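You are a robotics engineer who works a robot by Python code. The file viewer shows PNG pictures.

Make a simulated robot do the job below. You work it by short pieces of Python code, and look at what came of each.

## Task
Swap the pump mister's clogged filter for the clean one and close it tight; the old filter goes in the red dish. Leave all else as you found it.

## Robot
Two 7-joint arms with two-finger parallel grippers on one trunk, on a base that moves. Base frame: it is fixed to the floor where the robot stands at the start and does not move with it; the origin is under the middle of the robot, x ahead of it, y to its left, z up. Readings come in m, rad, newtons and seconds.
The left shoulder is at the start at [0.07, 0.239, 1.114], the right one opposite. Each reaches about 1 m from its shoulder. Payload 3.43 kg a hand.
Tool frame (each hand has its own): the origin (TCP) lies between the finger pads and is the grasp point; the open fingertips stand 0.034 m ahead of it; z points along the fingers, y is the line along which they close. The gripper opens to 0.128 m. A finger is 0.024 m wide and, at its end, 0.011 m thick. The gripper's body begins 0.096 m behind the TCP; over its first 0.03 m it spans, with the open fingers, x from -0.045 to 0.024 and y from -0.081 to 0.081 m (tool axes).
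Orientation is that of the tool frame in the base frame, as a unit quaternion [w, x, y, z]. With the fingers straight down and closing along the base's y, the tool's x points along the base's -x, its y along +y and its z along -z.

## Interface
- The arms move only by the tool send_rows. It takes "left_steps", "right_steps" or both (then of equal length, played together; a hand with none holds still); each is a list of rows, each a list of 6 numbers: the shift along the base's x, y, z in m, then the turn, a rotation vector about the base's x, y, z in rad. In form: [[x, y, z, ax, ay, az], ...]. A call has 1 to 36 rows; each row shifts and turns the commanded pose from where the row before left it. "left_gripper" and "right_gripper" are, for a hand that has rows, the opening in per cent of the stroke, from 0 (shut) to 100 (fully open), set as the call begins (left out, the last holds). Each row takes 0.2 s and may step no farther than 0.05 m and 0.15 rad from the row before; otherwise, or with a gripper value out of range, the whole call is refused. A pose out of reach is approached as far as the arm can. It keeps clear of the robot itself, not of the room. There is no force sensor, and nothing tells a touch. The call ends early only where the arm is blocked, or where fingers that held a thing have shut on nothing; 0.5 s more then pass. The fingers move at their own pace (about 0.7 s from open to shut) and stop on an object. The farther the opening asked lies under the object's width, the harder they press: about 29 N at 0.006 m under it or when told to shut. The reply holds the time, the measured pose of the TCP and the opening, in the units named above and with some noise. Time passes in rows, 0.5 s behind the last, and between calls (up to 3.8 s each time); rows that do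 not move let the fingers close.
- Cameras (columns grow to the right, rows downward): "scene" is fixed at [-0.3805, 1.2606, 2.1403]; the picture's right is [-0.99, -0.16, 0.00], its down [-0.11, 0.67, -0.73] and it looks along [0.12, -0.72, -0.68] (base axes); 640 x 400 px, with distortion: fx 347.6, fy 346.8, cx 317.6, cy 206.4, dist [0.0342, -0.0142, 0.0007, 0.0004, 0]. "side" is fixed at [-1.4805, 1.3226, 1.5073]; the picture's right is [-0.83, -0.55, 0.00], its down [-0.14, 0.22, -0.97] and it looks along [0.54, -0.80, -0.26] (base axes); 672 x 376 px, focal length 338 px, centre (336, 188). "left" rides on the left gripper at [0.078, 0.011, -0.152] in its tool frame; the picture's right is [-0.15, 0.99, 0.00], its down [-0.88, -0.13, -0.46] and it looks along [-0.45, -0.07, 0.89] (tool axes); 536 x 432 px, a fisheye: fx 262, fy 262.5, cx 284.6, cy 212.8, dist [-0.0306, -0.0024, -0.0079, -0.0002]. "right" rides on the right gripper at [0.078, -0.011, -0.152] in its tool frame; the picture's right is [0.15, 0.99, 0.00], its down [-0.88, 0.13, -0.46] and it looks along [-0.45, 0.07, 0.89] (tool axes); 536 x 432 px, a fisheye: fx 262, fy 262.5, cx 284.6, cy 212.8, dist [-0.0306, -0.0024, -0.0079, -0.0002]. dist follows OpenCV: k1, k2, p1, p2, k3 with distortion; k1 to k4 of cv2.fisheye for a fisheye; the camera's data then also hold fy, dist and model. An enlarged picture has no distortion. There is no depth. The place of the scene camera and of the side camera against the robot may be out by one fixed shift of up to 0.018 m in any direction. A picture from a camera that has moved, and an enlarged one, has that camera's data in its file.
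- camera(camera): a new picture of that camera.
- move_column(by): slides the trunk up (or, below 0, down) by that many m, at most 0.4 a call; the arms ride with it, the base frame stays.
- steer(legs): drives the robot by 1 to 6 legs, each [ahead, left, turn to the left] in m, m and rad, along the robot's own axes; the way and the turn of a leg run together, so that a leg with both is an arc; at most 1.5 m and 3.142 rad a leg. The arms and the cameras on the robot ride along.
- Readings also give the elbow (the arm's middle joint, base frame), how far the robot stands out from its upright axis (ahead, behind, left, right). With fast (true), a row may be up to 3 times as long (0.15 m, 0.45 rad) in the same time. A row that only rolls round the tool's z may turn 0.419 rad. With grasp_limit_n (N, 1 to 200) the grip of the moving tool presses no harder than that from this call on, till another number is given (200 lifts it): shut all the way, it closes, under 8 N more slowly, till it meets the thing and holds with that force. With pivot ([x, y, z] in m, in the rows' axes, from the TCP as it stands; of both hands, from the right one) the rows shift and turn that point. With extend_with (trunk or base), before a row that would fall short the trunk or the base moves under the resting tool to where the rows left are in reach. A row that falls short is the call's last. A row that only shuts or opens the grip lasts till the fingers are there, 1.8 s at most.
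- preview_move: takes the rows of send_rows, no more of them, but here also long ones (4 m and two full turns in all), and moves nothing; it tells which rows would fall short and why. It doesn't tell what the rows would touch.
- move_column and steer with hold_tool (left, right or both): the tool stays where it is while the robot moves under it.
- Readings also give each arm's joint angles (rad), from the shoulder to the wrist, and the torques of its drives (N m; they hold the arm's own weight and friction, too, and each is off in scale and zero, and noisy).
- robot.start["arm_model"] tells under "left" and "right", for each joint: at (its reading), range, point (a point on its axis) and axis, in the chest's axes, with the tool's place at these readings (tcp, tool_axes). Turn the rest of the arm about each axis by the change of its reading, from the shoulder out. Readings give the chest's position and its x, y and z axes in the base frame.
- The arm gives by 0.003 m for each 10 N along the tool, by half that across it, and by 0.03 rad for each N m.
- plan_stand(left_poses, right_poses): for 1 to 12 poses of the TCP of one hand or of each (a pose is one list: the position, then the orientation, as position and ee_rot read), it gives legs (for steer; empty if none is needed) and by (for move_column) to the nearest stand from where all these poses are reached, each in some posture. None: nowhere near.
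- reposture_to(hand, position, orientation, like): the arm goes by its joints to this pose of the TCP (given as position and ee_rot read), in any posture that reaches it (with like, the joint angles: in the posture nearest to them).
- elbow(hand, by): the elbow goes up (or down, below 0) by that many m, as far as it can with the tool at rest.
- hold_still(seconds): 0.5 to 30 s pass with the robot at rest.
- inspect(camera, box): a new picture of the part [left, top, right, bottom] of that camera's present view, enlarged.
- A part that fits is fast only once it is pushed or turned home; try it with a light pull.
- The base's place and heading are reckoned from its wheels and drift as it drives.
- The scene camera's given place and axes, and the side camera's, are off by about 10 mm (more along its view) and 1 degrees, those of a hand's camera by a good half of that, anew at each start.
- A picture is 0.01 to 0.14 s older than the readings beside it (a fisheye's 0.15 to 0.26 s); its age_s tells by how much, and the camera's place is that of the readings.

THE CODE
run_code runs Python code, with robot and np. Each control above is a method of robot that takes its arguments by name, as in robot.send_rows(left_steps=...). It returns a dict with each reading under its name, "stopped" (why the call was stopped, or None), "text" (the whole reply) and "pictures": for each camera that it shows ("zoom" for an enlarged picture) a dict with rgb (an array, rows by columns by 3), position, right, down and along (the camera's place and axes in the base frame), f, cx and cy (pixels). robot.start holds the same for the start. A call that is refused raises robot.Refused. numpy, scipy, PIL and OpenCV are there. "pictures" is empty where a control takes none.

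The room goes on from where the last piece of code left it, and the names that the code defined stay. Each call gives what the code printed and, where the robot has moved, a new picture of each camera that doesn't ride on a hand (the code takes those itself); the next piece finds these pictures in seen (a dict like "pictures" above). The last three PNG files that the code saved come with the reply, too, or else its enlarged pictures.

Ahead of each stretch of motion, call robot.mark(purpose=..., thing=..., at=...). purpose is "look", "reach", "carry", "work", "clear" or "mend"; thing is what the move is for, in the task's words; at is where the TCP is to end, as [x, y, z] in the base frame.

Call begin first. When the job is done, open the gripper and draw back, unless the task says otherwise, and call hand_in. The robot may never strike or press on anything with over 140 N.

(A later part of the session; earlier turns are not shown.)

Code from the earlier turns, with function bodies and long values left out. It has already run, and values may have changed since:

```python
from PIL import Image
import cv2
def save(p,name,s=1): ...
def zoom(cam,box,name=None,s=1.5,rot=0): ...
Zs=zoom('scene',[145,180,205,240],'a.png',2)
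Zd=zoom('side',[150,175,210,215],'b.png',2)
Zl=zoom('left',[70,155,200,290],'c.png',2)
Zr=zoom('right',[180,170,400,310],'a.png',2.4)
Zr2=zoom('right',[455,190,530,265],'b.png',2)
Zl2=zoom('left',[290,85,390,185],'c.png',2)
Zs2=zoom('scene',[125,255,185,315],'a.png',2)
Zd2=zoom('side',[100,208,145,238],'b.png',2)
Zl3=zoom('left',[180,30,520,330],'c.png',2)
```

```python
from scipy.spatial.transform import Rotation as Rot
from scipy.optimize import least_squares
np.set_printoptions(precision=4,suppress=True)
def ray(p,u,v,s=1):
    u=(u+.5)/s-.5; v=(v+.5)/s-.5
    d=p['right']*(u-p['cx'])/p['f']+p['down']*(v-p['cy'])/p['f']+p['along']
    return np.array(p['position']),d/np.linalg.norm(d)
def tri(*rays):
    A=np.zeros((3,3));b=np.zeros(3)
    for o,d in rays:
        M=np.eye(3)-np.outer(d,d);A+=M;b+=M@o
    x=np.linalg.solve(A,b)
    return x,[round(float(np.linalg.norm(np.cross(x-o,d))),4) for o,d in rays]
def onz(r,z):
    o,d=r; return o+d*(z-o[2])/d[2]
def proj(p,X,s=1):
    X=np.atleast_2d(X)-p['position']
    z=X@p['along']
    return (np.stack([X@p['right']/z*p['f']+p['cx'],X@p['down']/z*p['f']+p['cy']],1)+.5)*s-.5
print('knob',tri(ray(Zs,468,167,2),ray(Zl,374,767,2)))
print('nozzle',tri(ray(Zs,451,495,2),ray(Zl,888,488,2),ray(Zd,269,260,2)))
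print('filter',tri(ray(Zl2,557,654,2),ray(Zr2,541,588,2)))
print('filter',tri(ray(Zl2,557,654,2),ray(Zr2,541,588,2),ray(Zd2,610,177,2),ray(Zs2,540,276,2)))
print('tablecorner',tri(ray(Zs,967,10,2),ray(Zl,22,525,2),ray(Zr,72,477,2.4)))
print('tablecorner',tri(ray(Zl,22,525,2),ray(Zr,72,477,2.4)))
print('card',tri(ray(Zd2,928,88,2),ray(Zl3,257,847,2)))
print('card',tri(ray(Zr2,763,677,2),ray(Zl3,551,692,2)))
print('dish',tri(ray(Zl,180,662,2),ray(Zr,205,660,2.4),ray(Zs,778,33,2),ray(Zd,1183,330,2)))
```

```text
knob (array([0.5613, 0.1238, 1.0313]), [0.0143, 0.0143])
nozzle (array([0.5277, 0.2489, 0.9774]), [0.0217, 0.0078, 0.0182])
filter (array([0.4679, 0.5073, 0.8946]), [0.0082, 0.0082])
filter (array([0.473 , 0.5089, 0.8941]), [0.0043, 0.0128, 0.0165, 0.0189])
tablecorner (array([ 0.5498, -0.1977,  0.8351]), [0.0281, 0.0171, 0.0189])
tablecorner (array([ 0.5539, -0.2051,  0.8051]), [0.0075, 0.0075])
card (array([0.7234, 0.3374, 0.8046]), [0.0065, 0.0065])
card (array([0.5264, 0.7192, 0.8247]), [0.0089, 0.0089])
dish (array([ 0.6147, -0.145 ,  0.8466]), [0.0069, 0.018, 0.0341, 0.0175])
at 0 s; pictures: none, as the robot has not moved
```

```python
from PIL import ImageDraw
def Rq(q): return Rot.from_quat([q[1],q[2],q[3],q[0]])
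def qR(R): x,y,z,w=R.as_quat(); return [w,x,y,z]
S0=robot.start
def tool2w(st,h,P): return np.array(st[h+'_position'])+Rq(st[h+'_ee_rot']).apply(P)
def draw(p,name,s=2,pts=None,lines=None,col='cyan'):
    im=Image.fromarray(p['rgb']); im=im.resize((int(im.width*s),int(im.height*s)),Image.LANCZOS); d=ImageDraw.Draw(im)
    if pts is not None:
        for u,v in proj(p,np.array(pts),s): d.line([u-5,v,u+5,v],fill=col);d.line([u,v-5,u,v+5],fill=col)
    for l in (lines or []):
        d.line([tuple(x) for x in proj(p,np.array(l),s)],fill=col)
    if name: im.save(name)
    return im
tips=np.array([[sx*.012,sy*.064,.034] for sx in(1,-1) for sy in (1,-1)])
FL1=zoom('left',[160,180,240,260]);FL2=zoom('left',[335,165,415,245])
FR1=zoom('right',[155,145,235,225]);FR2=zoom('right',[335,165,415,245])
def hcat(ims,name):
    W=sum(i.width for i in ims);H=max(i.height for i in ims);o=Image.new('RGB',(W,H));x=0
    for i in ims:o.paste(i,(x,0));x+=i.width
    o.save(name)
hcat([draw(p,None,1.5,tool2w(S0,'left',tips)) for p in (FL1,FL2)],'a.png')
hcat([draw(p,None,1.5,tool2w(S0,'right',tips)) for p in (FR1,FR2)],'b.png')
FS=zoom('scene',[180,130,240,185]);draw(FS,'c.png',2,tool2w(S0,'right',tips));
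```

```text
at 0 s; pictures: a.png, b.png, c.png
```

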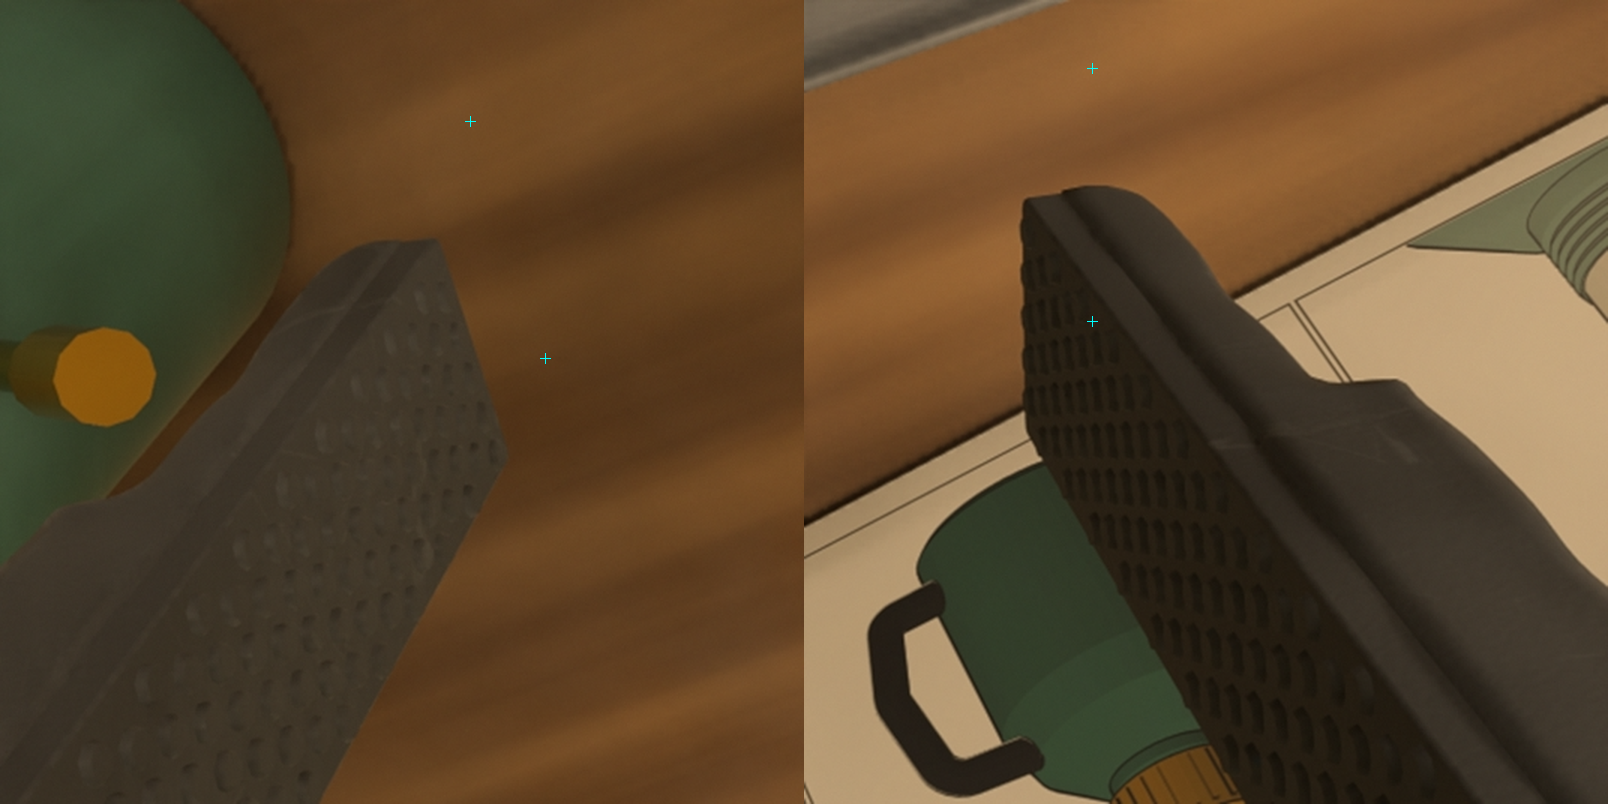

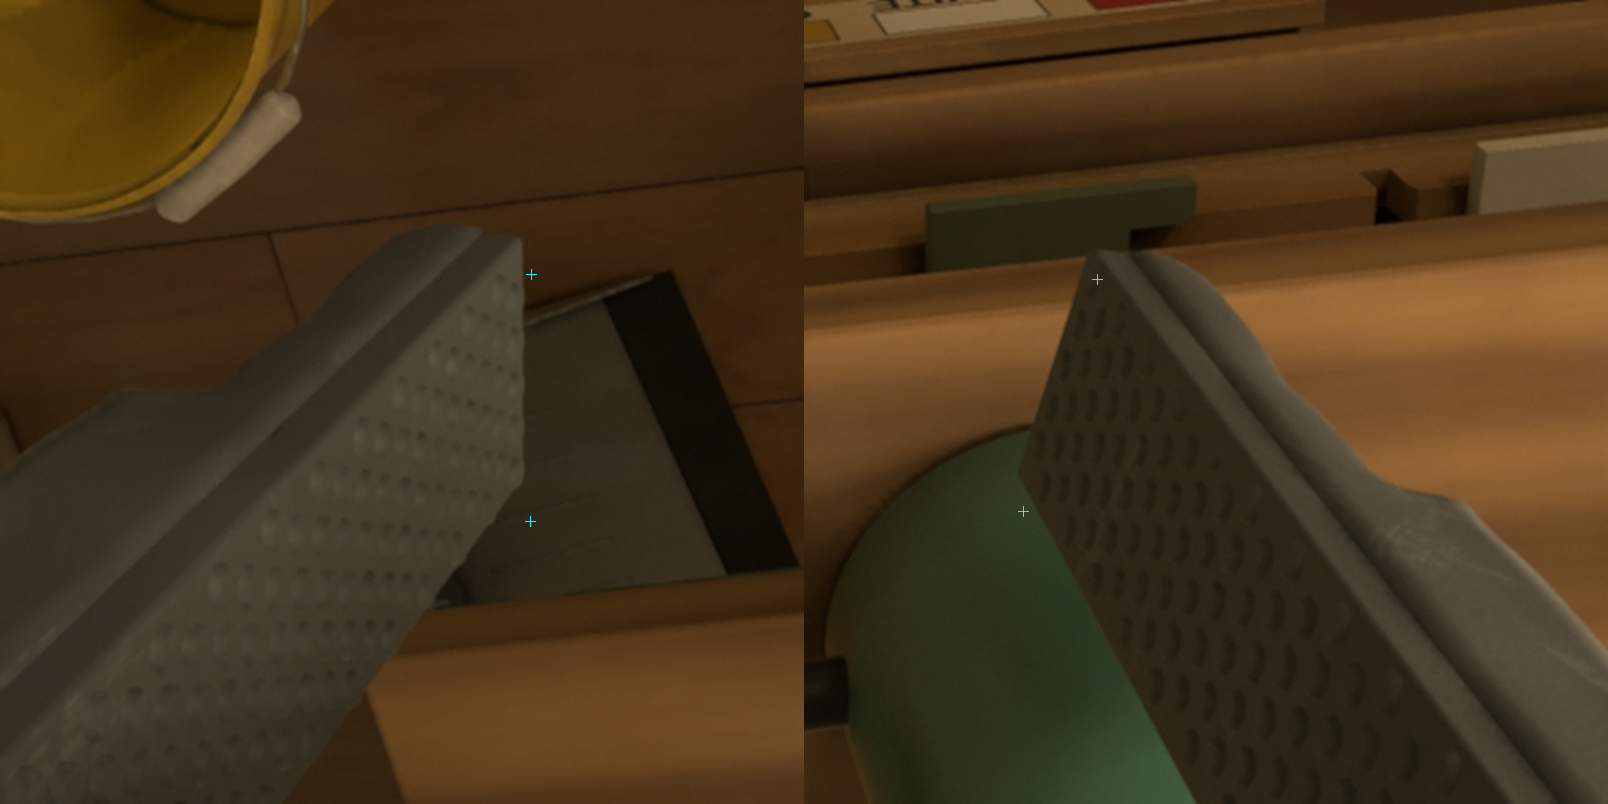

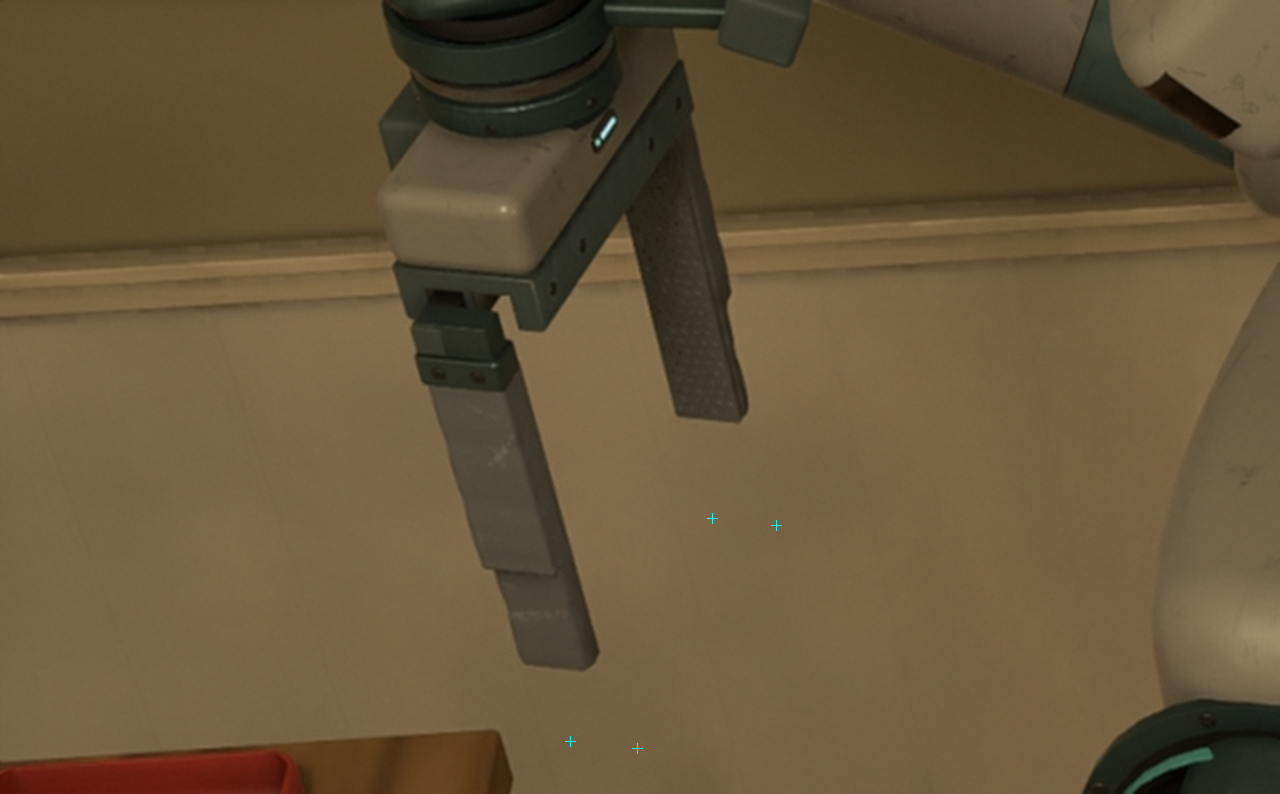

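```python
import time
t=time.time()
def tiles(cam,x0,y0,x1,y1,w,h):
    out=[]
    nx=max(1,int(np.ceil((x1-x0-w)/(w*.9)))+1); ny=max(1,int(np.ceil((y1-y0-h)/(h*.9)))+1)
    for x in np.linspace(x0,x1-w,nx):
        for y in np.linspace(y0,y1-h,ny):
            try: out.append(zoom(cam,[int(x),int(y),int(x+w),int(y+h)]))
            except robot.Refused as e: print(e)
    return out
T0={}
T0['left']=tiles('left',60,0,520,330,125,125)
print(time.time()-t)
T0['right']=tiles('right',100,0,535,350,125,125)
T0['scene']=tiles('scene',20,170,400,400,140,88)
T0['side']=tiles('side',30,165,230,245,110,62)
print({k:len(v) for k,v in T0.items()},time.time()-t)
def rectify(T,O,U,V,nu,nv,res,fix=None):
    uu,vv=np.meshgrid(np.arange(nu)*res,np.arange(nv)*res)
    X=(np.array(O)+uu[...,None]*np.array(U)+vv[...,None]*np.array(V)).reshape(-1,3)
    out=np.zeros((nv,nu,3),np.uint8);best=np.zeros((nv,nu))
    for p in T:
        if fix: p=fix(p)
        uv=proj(p,X).reshape(nv,nu,2).astype(np.float32);H,W=p['rgb'].shape[:2]
        m=np.minimum(np.minimum(uv[...,0],W-1-uv[...,0]),np.minimum(uv[...,1],H-1-uv[...,1]))
        m[(((X-p['position'])@p['along'])<=0).reshape(nv,nu)]=-1
        im=cv2.remap(p['rgb'],uv[...,0],uv[...,1],cv2.INTER_LINEAR)
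        k=m>best;out[k]=im[k];best[k]=m[k]
    return out
ims=[Image.fromarray(rectify(T0[c],[-.5,-.5,0],[1,0,0],[0,1,0],600,900,.002)) for c in('left','right','scene')]
hcat(ims,'a.png')
ims=[Image.fromarray(rectify(T0[c],[.25,-.3,.82],[1,0,0],[0,1,0],500,900,.0015)) for c in('left','right','scene','side')]
hcat(ims,'b.png')
```

```text
7.517120122909546
{'left': 12, 'right': 12, 'scene': 9, 'side': 4} 20.326826572418213
at 0 s; pictures: a.png, b.png
```

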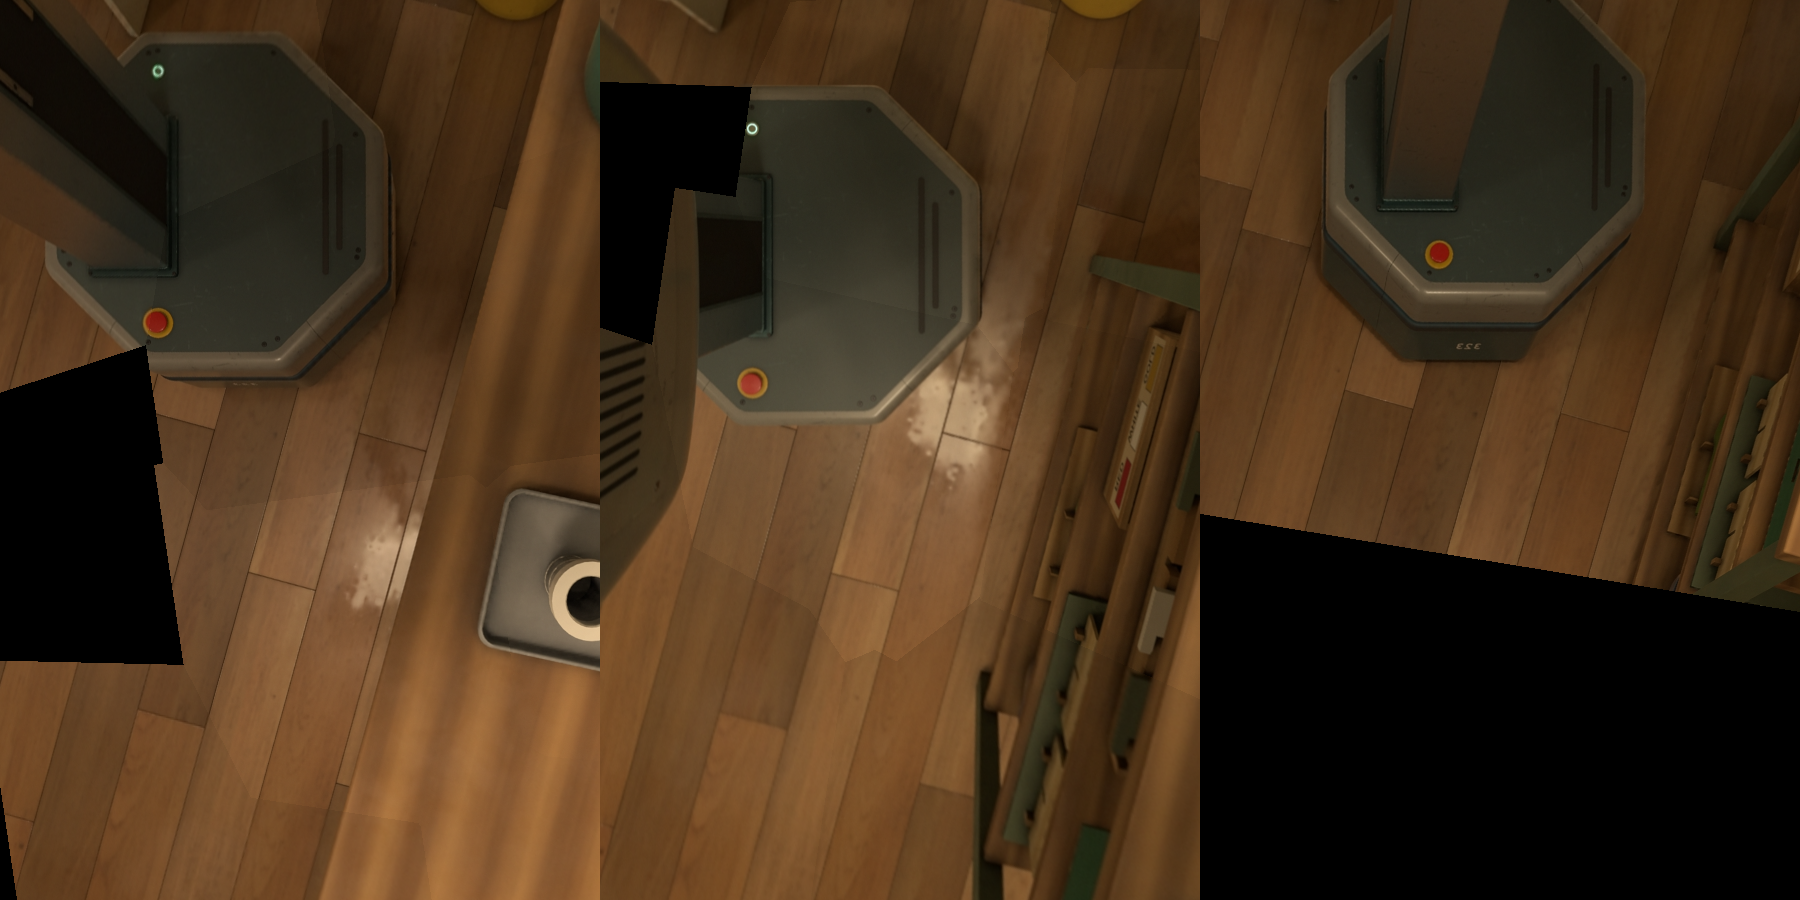

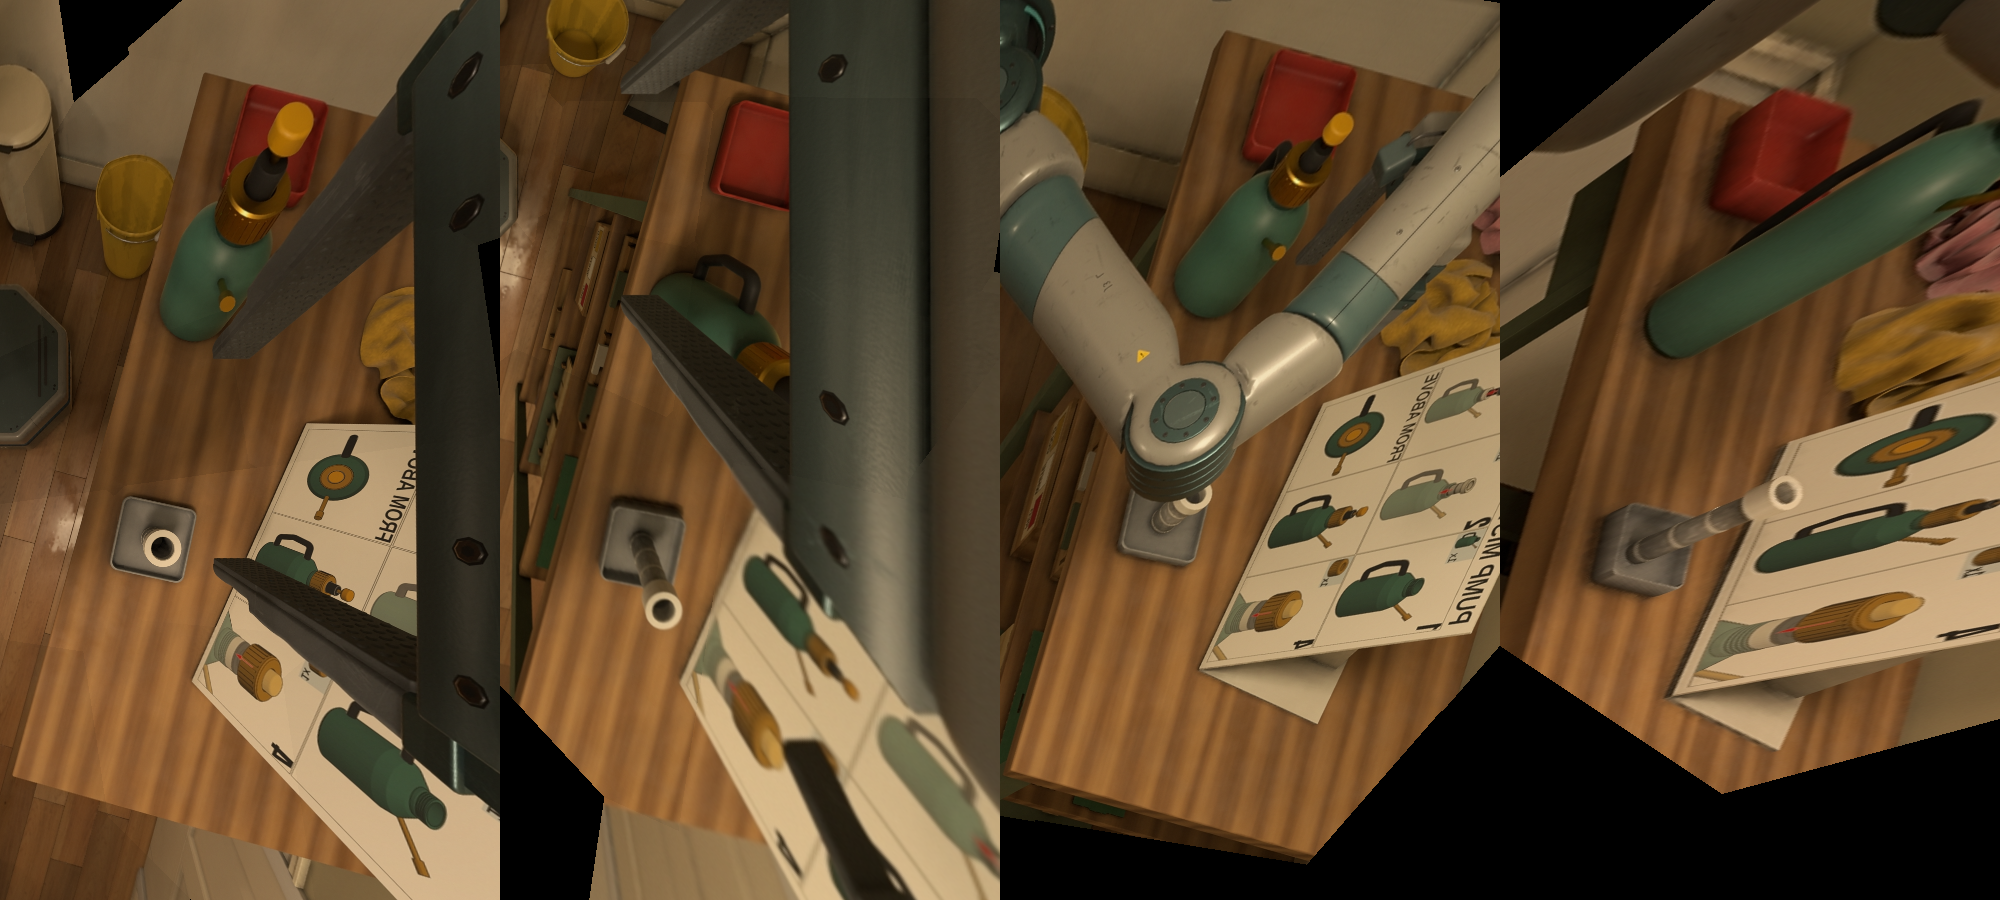

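```python
def Rm(p): 
    M=np.stack([p['right'],p['down'],p['along']],1); U,_,Vt=np.linalg.svd(M); return U@Vt
OBS=[] # cam, pos, Rnom, dcam, id, sigma(rad)
def ob(cam,p,u,v,s,pid,sig=None):
    o,d=ray(p,u,v,s); OBS.append((cam,o,Rm(p),Rm(p).T@d,pid,sig or max(1.0/p['f'],.0007)))
def obw(cam,X,pid,sig=.0015):
    p=T0[cam][0];o=np.array(p['position']);d=np.array(X)-o;d/=np.linalg.norm(d);OBS.append((cam,o,Rm(p),Rm(p).T@d,pid,sig))
fl={'F1':[(359,433),(344,433),(361,414)],'F2':[(426,451),(410,451),(427,432)],'F3':[(249,572),(232,573),None],'F4':[(315,590),(298,591),None],
'F5':[(213,429),(196,429),(212,409)],'F6':[(139,709),(120,713),None],'F7':[(205,727),(186,730),None],'F8':[(494,207),(479,205),(501,182)],'F9':[(336,783),(320,784),None],
'estop':[(156,321),(151,384),(239,252)],'led':[(158,71),(152,129),None],'sc1':[(355,134),(352,192),(424,77)],'sc2':[(357,257),(352,316),(423,194)]}
for k,v in fl.items():
    for c,q in zip(('left','right','scene'),v):
        if q: obw(c,[-.5+.002*q[0],-.5+.002*q[1],0],k)
tb={'TC1':[None,(182,71),None,(186,88)],'TC2':[(13,776),None,(10,771),None],'CLL':[(192,680),None,(199,668),(172,696)],'CLR':[(306,424),None,(322,403),None]}
for k,v in tb.items():
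    for c,q in zip(('left','right','scene','side'),v):
        if q: obw(c,[.25+.0015*q[0],-.3+.0015*q[1],.82],k,.003 if c in('left','right') else .0012)
ob('scene',Zs,468,167,2,'knob');ob('left',Zl,374,767,2,'knob',.002)
ob('scene',Zs,451,495,2,'noz');ob('left',Zl,888,488,2,'noz');ob('side',Zd,269,260,2,'noz')
ob('left',Zl2,557,654,2,'fil');ob('right',Zr2,541,588,2,'fil');ob('side',Zd2,610,177,2,'fil');ob('scene',Zs2,540,276,2,'fil',.001)
ob('scene',Zs,967,10,2,'TC1');ob('left',Zl,22,525,2,'TC1')
ob('side',Zd2,928,88,2,'CLR');ob('right',Zr2,763,677,2,'CLL')
# finger corners: id = (hand, state, sx, sy)
STATES={0:S0}
for cam,p,u,v,sx,sy in [('left',FL1,439,239,1,-1),('left',FL1,507,457,-1,-1),('left',FL2,222,198,1,1),('left',FL2,224,432,-1,1),
  ('right',FR1,521,240,1,-1),('right',FR1,523,480,-1,-1),('right',FR2,289,249,1,1),('right',FR2,215,472,-1,1)]:
    ob(cam,p,u,v,1.5,(cam,0,sx,sy),.002)
ob('scene',FS,677,416,2,('right',0,-1,-1));ob('scene',FS,741,422,2,('right',0,1,-1))
ob('scene',Zs,302,511,2,('left',0,-1,-1));ob('scene',Zs,374,517,2,('left',0,1,-1))
CAMS=['left','right','scene','side']
def BA(verbose=True):
    global CAL,PTS,EX
    ids=sorted({o[4] for o in OBS if isinstance(o[4],str)})
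    X0=[tri(*[(o[1],o[2]@o[3]) for o in OBS if o[4]==i])[0] for i in ids]
    def un(x): return {c:x[6*i:6*i+6] for i,c in enumerate(CAMS)},x[24:27],dict(zip(ids,x[27:].reshape(-1,3)))
    def f(x):
        cal,ex,P=un(x);r=[]
        dR={c:Rot.from_rotvec(cal[c][3:]).as_matrix() for c in CAMS}
        for c,o,R,d,i,s in OBS:
            if isinstance(i,str):X=P[i]
            else:
                st=STATES[i[1]];X=tool2w(st,i[0],[i[2]*(.0115+ex[0]),i[3]*(st[i[0]+'_opening']/2+ex[1]),.034+ex[2]])
            v=(R@dR[c]).T@(X-o-R@cal[c][:3]);v/=np.linalg.norm(v);r+=list((v-d)/s)
        for c in CAMS:
            h=c in('left','right');r+=list(cal[c][:3]/(.005 if h else .016))+list(cal[c][3:]/(.008 if h else .015))
        r+=list(ex/[.001,.0005,.001])
        for i in ids:
            if i[0]=='F': r.append(P[i][2]/.001)
        r+=[(P['TC1'][2]-P['TC2'][2])/.001,(P['CLL'][2]-P['CLR'][2])/.001,(P['CLL'][2]-P['TC1'][2]-.003)/.002,((P['sc1'][1]+P['sc2'][1])/2-.002)/.002]
        return np.array(r)
    s=least_squares(f,np.r_[np.zeros(27),np.ravel(X0)],x_scale=.01,loss='soft_l1',f_scale=2)
    CAL,EX,PTS=un(s.x);sd=np.sqrt(np.diag(np.linalg.inv(s.jac.T@s.jac)));sc,_,sp=un(sd)
    if verbose:
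        for c in CAMS:print(c,CAL[c],sc[c])
        print(EX,'cost',s.cost,len(OBS))
        for i in ids:
            if i[0] not in 'Fm':print(i,PTS[i],sp[i])
        res=np.linalg.norm(s.fun[:3*len(OBS)].reshape(-1,3),axis=1)
        print([(o[0],o[4],round(r,1)) for o,r in zip(OBS,res) if r>1.8])
BA()
def fix(p,c):
    R=Rm(p);q=dict(p);q['position']=np.array(p['position'])+R@CAL[c][:3];R2=R@Rot.from_rotvec(CAL[c][3:]).as_matrix()
    q['right'],q['down'],q['along']=R2.T;return q
```

```text
left [ 0.0063 -0.0079 -0.0055  0.0101 -0.0075 -0.0041] [0.0006 0.0009 0.0016 0.004  0.0022 0.0016]
right [ 0.0013  0.0022 -0.0002 -0.0058 -0.0028 -0.0017] [0.0005 0.0009 0.0016 0.0041 0.0019 0.0015]
scene [-0.0171 -0.0023  0.0141 -0.0196  0.013  -0.0019] [0.0064 0.0055 0.0039 0.0024 0.0037 0.0033]
side [-0.0002  0.      0.0073  0.0006  0.0046  0.0061] [0.0127 0.0125 0.009  0.0042 0.005  0.0063]
[ 0.0001  0.0002 -0.0001] cost 27.342146366957635 67
CLL [0.523  0.7229 0.8219] [0.0017 0.0017 0.0021]
CLR [0.6929 0.3409 0.822 ] [0.0025 0.0017 0.0022]
TC1 [ 0.5442 -0.1961  0.8173] [0.0021 0.0021 0.002 ]
TC2 [0.2543 0.8716 0.8171] [0.0022 0.0022 0.0021]
estop [-0.0865  0.202   0.2703] [0.0039 0.0018 0.0041]
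fil [0.464  0.5116 0.8925] [0.0009 0.0006 0.0019]
knob [0.5307 0.1601 1.0411] [0.0043 0.0069 0.0061]
led [-0.0871 -0.1992  0.2648] [0.0045 0.0027 0.0067]
noz [0.5085 0.2575 0.9769] [0.0014 0.0017 0.0027]
sc1 [ 0.228  -0.099   0.2613] [0.0036 0.002  0.0048]
sc2 [0.2294 0.0977 0.2589] [0.0035 0.0017 0.0042]
[('right', 'TC1', np.float64(7.3))]
at 0 s; pictures: none, as the robot has not moved
```

```python
OBS=[o for o in OBS if not(o[0]=='right' and o[4]=='TC1')]
BA()
zs,zd,zl,zr=fix(Zs,'scene'),fix(Zd,'side'),fix(Zl,'left'),fix(Zr,'right')
def cyl_res(r,c,R):
    o,d=r;n=np.array([-d[1],d[0]]);n/=np.linalg.norm(n);return abs(n@(np.array(c)-o[:2]))-R
body=[ray(zs,470,572,2),ray(zs,490,625,2),ray(zs,745,455,2),ray(zs,770,525,2),ray(zd,378,500,2),ray(zd,392,620,2),ray(zd,733,570,2),ray(zd,705,370,2),ray(zl,650,311,2),ray(zl,720,272,2),ray(zr,915,685,2.4)]
s=least_squares(lambda x:[cyl_res(r,x[:2],x[2]) for r in body],[.53,.16,.05]);print('body',s.x,s.fun)
col=[ray(zs,433,320,2),ray(zs,601,272,2),ray(zd,410,200,2),ray(zd,606,190,2),ray(zl,470,528,2),ray(zl,675,668,2),ray(zr,1065,880,2.4)]
s=least_squares(lambda x:[cyl_res(r,x[:2],x[2]) for r in col],[.53,.16,.03]);print('collar',s.x,s.fun)
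def circ(c,z,r,n=48): a=np.linspace(0,2*np.pi,n);return np.stack([c[0]+r*np.cos(a),c[1]+r*np.sin(a),np.full(n,z)],1)
def fitc(rays,x0):
    s=least_squares(lambda x:[np.linalg.norm(onz(r,x[2])[:2]-x[:2])-x[3] for r in rays],x0);return s.x,np.abs(s.fun).max()
B=s.x[:2]
def zof(r,c,R):
    o,d=r;a=d[:2]@d[:2];b=2*d[:2]@(o[:2]-c);cc=(o[:2]-c)@(o[:2]-c)-R*R;t=(-b-np.sqrt(b*b-4*a*cc))/2/a;return (o+t*d)[2]
print('collar bottom',zof(ray(zs,535,372,2),B,s.x[2]),zof(ray(zd,510,234,2),B,s.x[2]),zof(ray(zl,660,522,2),B,s.x[2]))
print('collar top',zof(ray(zs,515,317,2),B,s.x[2]),zof(ray(zl,598,580,2),B,s.x[2]))
zl2,zr2,zd2=fix(Zl2,'left'),fix(Zr2,'right'),fix(Zd2,'side')
F=PTS['fil']
print('flange R',[np.linalg.norm(onz(ray(zl2,u,v,2),F[2])-F) for u,v in[(408,670),(706,635),(570,502),(540,805)]])
print('bore R',[np.linalg.norm(onz(ray(zl2,u,v,2),F[2])-F) for u,v in[(462,665),(655,640),(565,556),(548,755)]])
print('filter body R',[cyl_res(ray(zd2,u,v,2),F[:2],0) for u,v in[(553,370),(733,335),(539,320),(728,288),(492,230),(740,190)]])
print('filter z',zof(ray(zd2,615,209,2),F[:2],.0225),zof(ray(zd2,622,259,2),F[:2],.0225),zof(ray(zd2,670,506,2),F[:2],.0165))
print('handle',tri(ray(zr,850,768,2.4),ray(zd,712,255,2),ray(zs,610,243,2)),tri(ray(zr,805,680,2.4),ray(zd,748,372,2)),tri(ray(zr,825,615,2.4),ray(zd,738,490,2)))
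print('dish',[onz(ray(zs,u,v,2),.838) for u,v in[(505,42),(785,27),(735,245)]],[onz(ray(zr,u,v,2.4),.838) for u,v in[(197,655),(555,615)]],[onz(ray(zl,u,v,2),.838) for u,v in[(172,662),(390,860),(632,770)]])
print('card top',tri(ray(fix(Zl3,'left'),843,958,2),(lambda p,X:(fix(p,'scene')['position'],Rm(fix(p,'scene'))@Rm(p).T@((X-p['position'])/np.linalg.norm(X-p['position']))))(T0['scene'][0],np.array([.25+.0015*472,-.3+.0015*635,.82]))))
```

```text
left [ 0.0062 -0.0078 -0.0052  0.0105 -0.0073 -0.0051] [0.0006 0.0009 0.0016 0.004  0.0023 0.0016]
right [ 0.0013  0.0022  0.0003 -0.0053 -0.0028 -0.0019] [0.0005 0.0009 0.0016 0.0041 0.0021 0.0015]
scene [-0.0156 -0.0018  0.014  -0.0191  0.0121 -0.0025] [0.0064 0.006  0.0039 0.0028 0.0037 0.0034]
side [0.0004 0.0002 0.0075 0.0011 0.0043 0.0052] [0.0127 0.0125 0.0095 0.0042 0.0051 0.0063]
[ 0.      0.0001 -0.0001] cost 15.028388273109131 66
CLL [0.5229 0.723  0.8213] [0.0017 0.0017 0.0022]
CLR [0.6932 0.3409 0.8214] [0.0026 0.0018 0.0024]
TC1 [ 0.5462 -0.1973  0.8169] [0.0023 0.0037 0.0023]
TC2 [0.2537 0.8716 0.8167] [0.0022 0.0022 0.0024]
estop [-0.0864  0.2015  0.2708] [0.0039 0.0019 0.0041]
fil [0.4641 0.5116 0.8919] [0.0009 0.0006 0.002 ]
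knob [0.5312 0.1598 1.0405] [0.0043 0.0069 0.0061]
led [-0.0866 -0.1992  0.2661] [0.0046 0.0027 0.0067]
noz [0.5088 0.2574 0.9765] [0.0015 0.0018 0.0028]
sc1 [ 0.228  -0.0991  0.2618] [0.0036 0.002  0.0048]
sc2 [0.2293 0.0974 0.2592] [0.0035 0.0018 0.0042]
[]
body [0.5288 0.1629 0.0526] [-0.0008  0.0002  0.0009  0.0007 -0.0001  0.0008  0.     -0.0008 -0.0005
 -0.0005  0.0002]
collar [0.5296 0.1632 0.0294] [-0.0005  0.0001  0.0005 -0.0003  0.     -0.0002  0.0003]
collar bottom 0.9693640958314627 0.9678024854760605 0.9673981889778582
collar top 0.996422442654535 0.9947057066926613
flange R [np.float64(0.02318241247126845), np.float64(0.022946375871384147), np.float64(0.022601489966426892), np.float64(0.023654064069285802)]
bore R [np.float64(0.014773651830566229), np.float64(0.015105768179229437), np.float64(0.014742133448980356), np.float64(0.01565034709826695)]
filter body R [np.float64(0.01576580961745998), np.float64(0.017903878816754527), np.float64(0.016646134531847764), np.float64(0.01849537170877387), np.float64(0.022094004084980315), np.float64(0.023810113264999717)]
filter z 0.8917832275038081 0.8804628487267001 0.8215072469522285
handle (array([0.5472, 0.0822, 0.9317]), [0.0011, 0.0013, 0.0003]) (array([0.5475, 0.0737, 0.8872]), [0.0015, 0.0015]) (array([0.5446, 0.0853, 0.8476]), [0.0009, 0.0009])
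dish [array([ 0.7197, -0.1215,  0.838 ]), array([ 0.6053, -0.1511,  0.838 ]), array([ 0.5668, -0.0159,  0.838 ])] [array([ 0.6033, -0.146 ,  0.838 ]), array([ 0.5649, -0.0129,  0.838 ])] [array([ 0.6052, -0.1472,  0.838 ]), array([ 0.7171, -0.1155,  0.838 ]), array([0.6839, 0.0144, 0.838 ])]
card top (array([0.6639, 0.7878, 1.0792]), [0.001, 0.001])
at 0 s; pictures: none, as the robot has not moved
```

```python
from scipy.spatial.transform import Slerp
from math import comb
ZT=.817;B=np.array([.5293,.1631])
RD=Rq([0,0,1,0])
def Ryaw(psi): return Rot.from_rotvec([0,0,psi])*RD
def Rside(head,pitch):
    h=np.array([np.cos(head),np.sin(head),0]);z=h*np.cos(pitch)-np.array([0,0,np.sin(pitch)]);x=h*np.sin(pitch)+np.array([0,0,np.cos(pitch)])
    return Rot.from_matrix(np.stack([x,np.cross(z,x),z],1))
def ease(n,a=.2):
    t=np.linspace(0,1,n+1);v=1/(1-a)
    return np.where(t<a,v*t*t/2/a,np.where(t>1-a,1-v*(1-t)**2/2/a,v*(t-a/2)))
def bez(P,s):
    P=np.array(P,float);n=len(P)-1;s=np.asarray(s)[:,None]
    return sum(comb(n,i)*s**i*(1-s)**(n-i)*P[i] for i in range(n+1))
def rows(ps,Rs): return [[float(v) for v in np.r_[ps[i+1]-ps[i],(Rs[i+1]*Rs[i].inv()).as_rotvec()]] for i in range(len(ps)-1)]
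RH=Rside(np.radians(80),np.radians(15));zh=RH.apply([0,0,1])
GH=np.r_[B,.880]-.016*zh
pL=np.array(S0['left_position']);pR=np.array(S0['right_position'])
d=np.r_[B,1.10]-pL
for psi in (-4.2,-3.9):
    r=robot.preview_move(left_steps=[[*(d/2),0,0,psi/2]]*2+[[0,0,-.095,0,0,0],[0,0,0,0,0,2.7],[0,0,0,0,0,2.7],[0,0,.095,0,0,0]]);print(r['text']);
print(r.keys())
r=robot.preview_move(right_steps=[[*(GH-.12*zh-pR),*(RH*RD.inv()).as_rotvec()],[*(.12*zh),0,0,0]]);print(r['text'])
print(GH,(RH*RD.inv()).magnitude())
```

```text
every row is in reach
every row is in reach
dict_keys(['stopped', 'text', 'every row is in reach', 'pictures'])
every row is in reach
[0.5266 0.1479 0.8841] 2.071321430163873
at 0 s; pictures: scene, side
```

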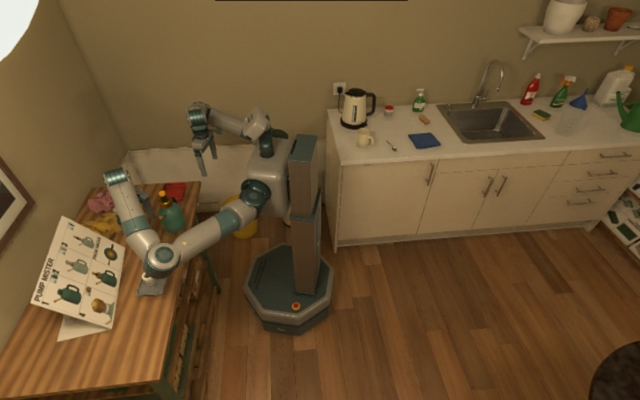

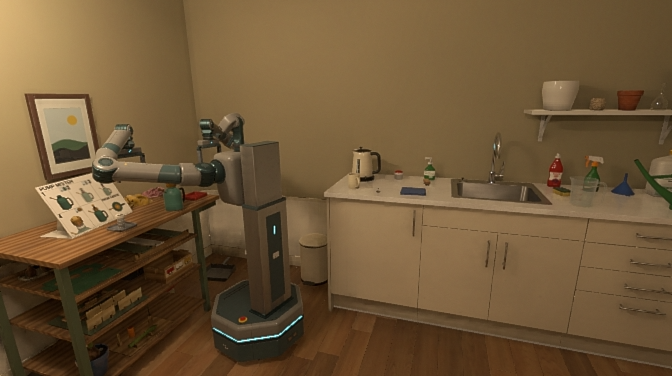

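```python
CMD={'left':[pL.copy(),RD],'right':[pR.copy(),RD]};PSI=0.
LAST=S0
def show(r):
    for h in('left','right'):
        e=np.array(r[h+'_position'])-CMD[h][0];a=(Rq(r[h+'_ee_rot'])*CMD[h][1].inv()).as_rotvec()
        print(h,np.array(r[h+'_position']),'err mm',np.round(e*1e3,1),'mrad',np.round(a*1e3),'open',r[h+'_opening'],'\n   q',np.array(r[h+'_joint angles']),'tau',np.array(r[h+'_joint torques']))
    print('t',r['time'],'stopped',r['stopped'],'chest',r['chest position'],r['robot x, y, heading'])
def send(L=None,R=None,quiet=False,**kw):
    global LAST
    if L is not None: kw['left_steps']=rows(*L)
    if R is not None: kw['right_steps']=rows(*R)
    r=robot.send_rows(**kw)
    if L is not None: CMD['left']=[np.array(L[0][-1]),L[1][-1]]
    if R is not None: CMD['right']=[np.array(R[0][-1]),R[1][-1]]
    LAST=r
    if not quiet or r['stopped']: show(r)
    if r['stopped']: print(r['text'])
    return r
n=33;s=ease(n,.13)
psi1=-4.2
Lp=bez([pL,pL+[.02,-.08,0],np.r_[B,1.108],np.r_[B,1.085]],ease(n,.25));LR=[Ryaw(psi1*t) for t in s]
Ppre=GH-.10*zh;s2=ease(n,.25)
Rp=bez([pR,[.45,-.03,1.05],Ppre-.08*zh,Ppre],s2);rv=(RH*RD.inv()).as_rotvec()
sr=np.r_[ease(n-4,.25),np.ones(4)];RR=[Rot.from_rotvec(rv*t)*RD for t in sr]
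hd=np.array([np.cos(np.radians(-78.2)),np.sin(np.radians(-78.2))])
hk=[(.05,.932),(.083,.932),(.091,.887),(.08,.847),(.05,.847)]
HP=np.array([np.r_[B+hd*(a[0]+(b[0]-a[0])*t),a[1]+(b[1]-a[1])*t] for a,b in zip(hk,hk[1:]) for t in np.linspace(0,1,8)])
fp=np.array([[x,y,z] for x in(-.012,0,.012) for y in(-.08,-.064,.064,.08) for z in np.linspace(-.096,.034,14)])
print('finger-handle',min(np.linalg.norm((p+R.apply(fp))[:,None]-HP,axis=2).min() for p,R in zip(Rp,RR))-.007)
print(np.abs(rows(Lp,LR)).max(0),np.abs(rows(Rp,RR)).max(0))
pv=robot.preview_move(left_steps=rows(Lp,LR),right_steps=rows(Rp,RR));print(pv['text'])
if 'every row' in pv['text']:
    robot.mark(purpose='reach',thing="pump mister's bottle and collar",at=GH.tolist())
    r=send((Lp,LR),(Rp,RR),left_gripper=65,right_gripper=100);print(r['pictures'].keys())
    STATES[1]=r
    save(robot.camera(camera='left')['pictures']['left'],'a.png',1.6);save(robot.camera(camera='right')['pictures']['right'],'b.png',1.6)
```

```text
finger-handle 0.02336920800033534
[0.0032 0.0136 0.0018 0.     0.     0.1463] [0.009  0.0064 0.01   0.0516 0.0433 0.0673]
every row is in reach
left [0.5287 0.1612 1.0856] err mm [-0.6 -1.9  0.6] mrad [0. 4. 2.] open 0.0832 
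   q [ 1.894  0.635 -1.415  1.888  1.936 -1.808 -2.88 ] tau [24.84 -1.55  8.99 -3.38  0.    0.2   0.13]
right [0.5092 0.0522 0.9096] err mm [-0.6 -0.6 -0.4] mrad [-2. -3. -1.] open 0.1281 
   q [ 0.866  0.665 -1.1    2.166 -1.866  0.55  -0.175] tau [20.92  5.41  8.15  4.43  0.4  -0.64 -0.12]
t 8.1 stopped None chest [0.0044, -0.0013, 1.113] [0.0019, 0.0022, -0.001]
dict_keys([])
at 8 s; pictures: scene, side, a.png, b.png
```

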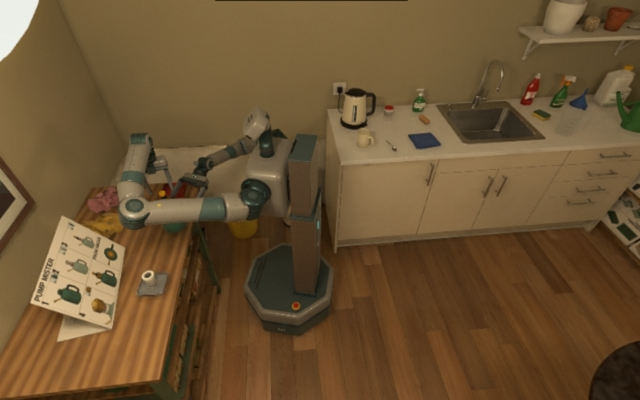

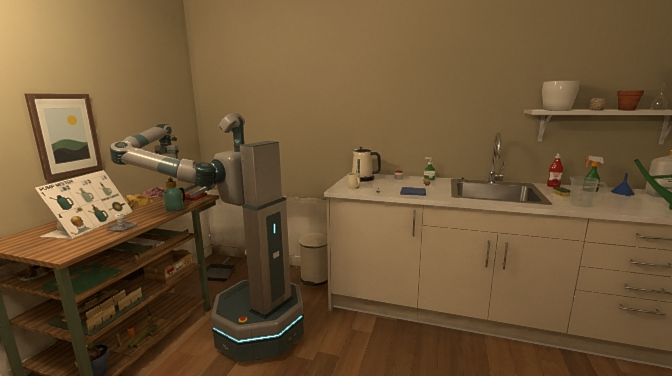

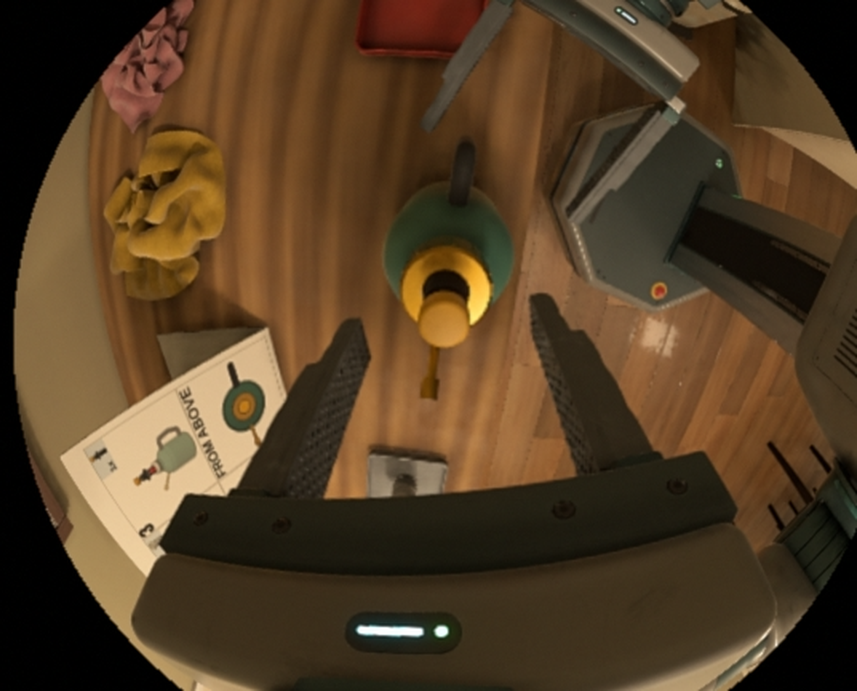

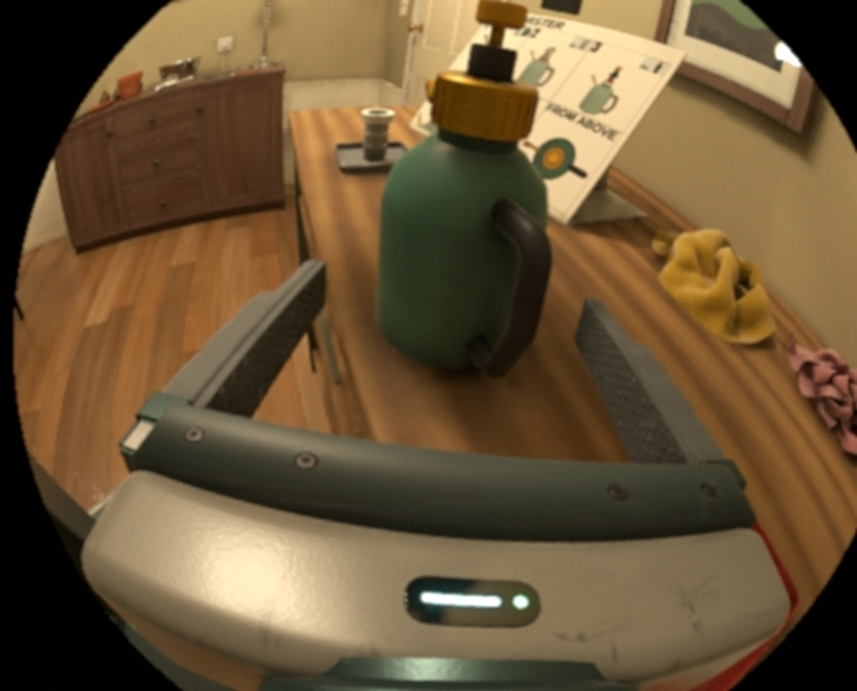

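```python
A1=zoom('left',[235,130,325,255]);A2=zoom('right',[260,0,350,100]);A3=zoom('right',[205,55,265,115])
mod=lambda B:[circ(B,.967,.0294),circ(B,.996,.0294),circ(B,1.040,.0135),circ(B,.92,.0526)]
draw(fix(A1,'left'),'a.png',2,[PTS['noz'],PTS['knob']],mod(B));draw(fix(A2,'right'),'b.png',2,[PTS['noz']],mod(B))
draw(fix(A3,'right'),'c.png',2,[PTS['fil'],PTS['CLL']],[circ(F,F[2],.023),circ(F,.821,.0168)]);
```

```text
at 8 s; pictures: a.png, b.png, c.png
```

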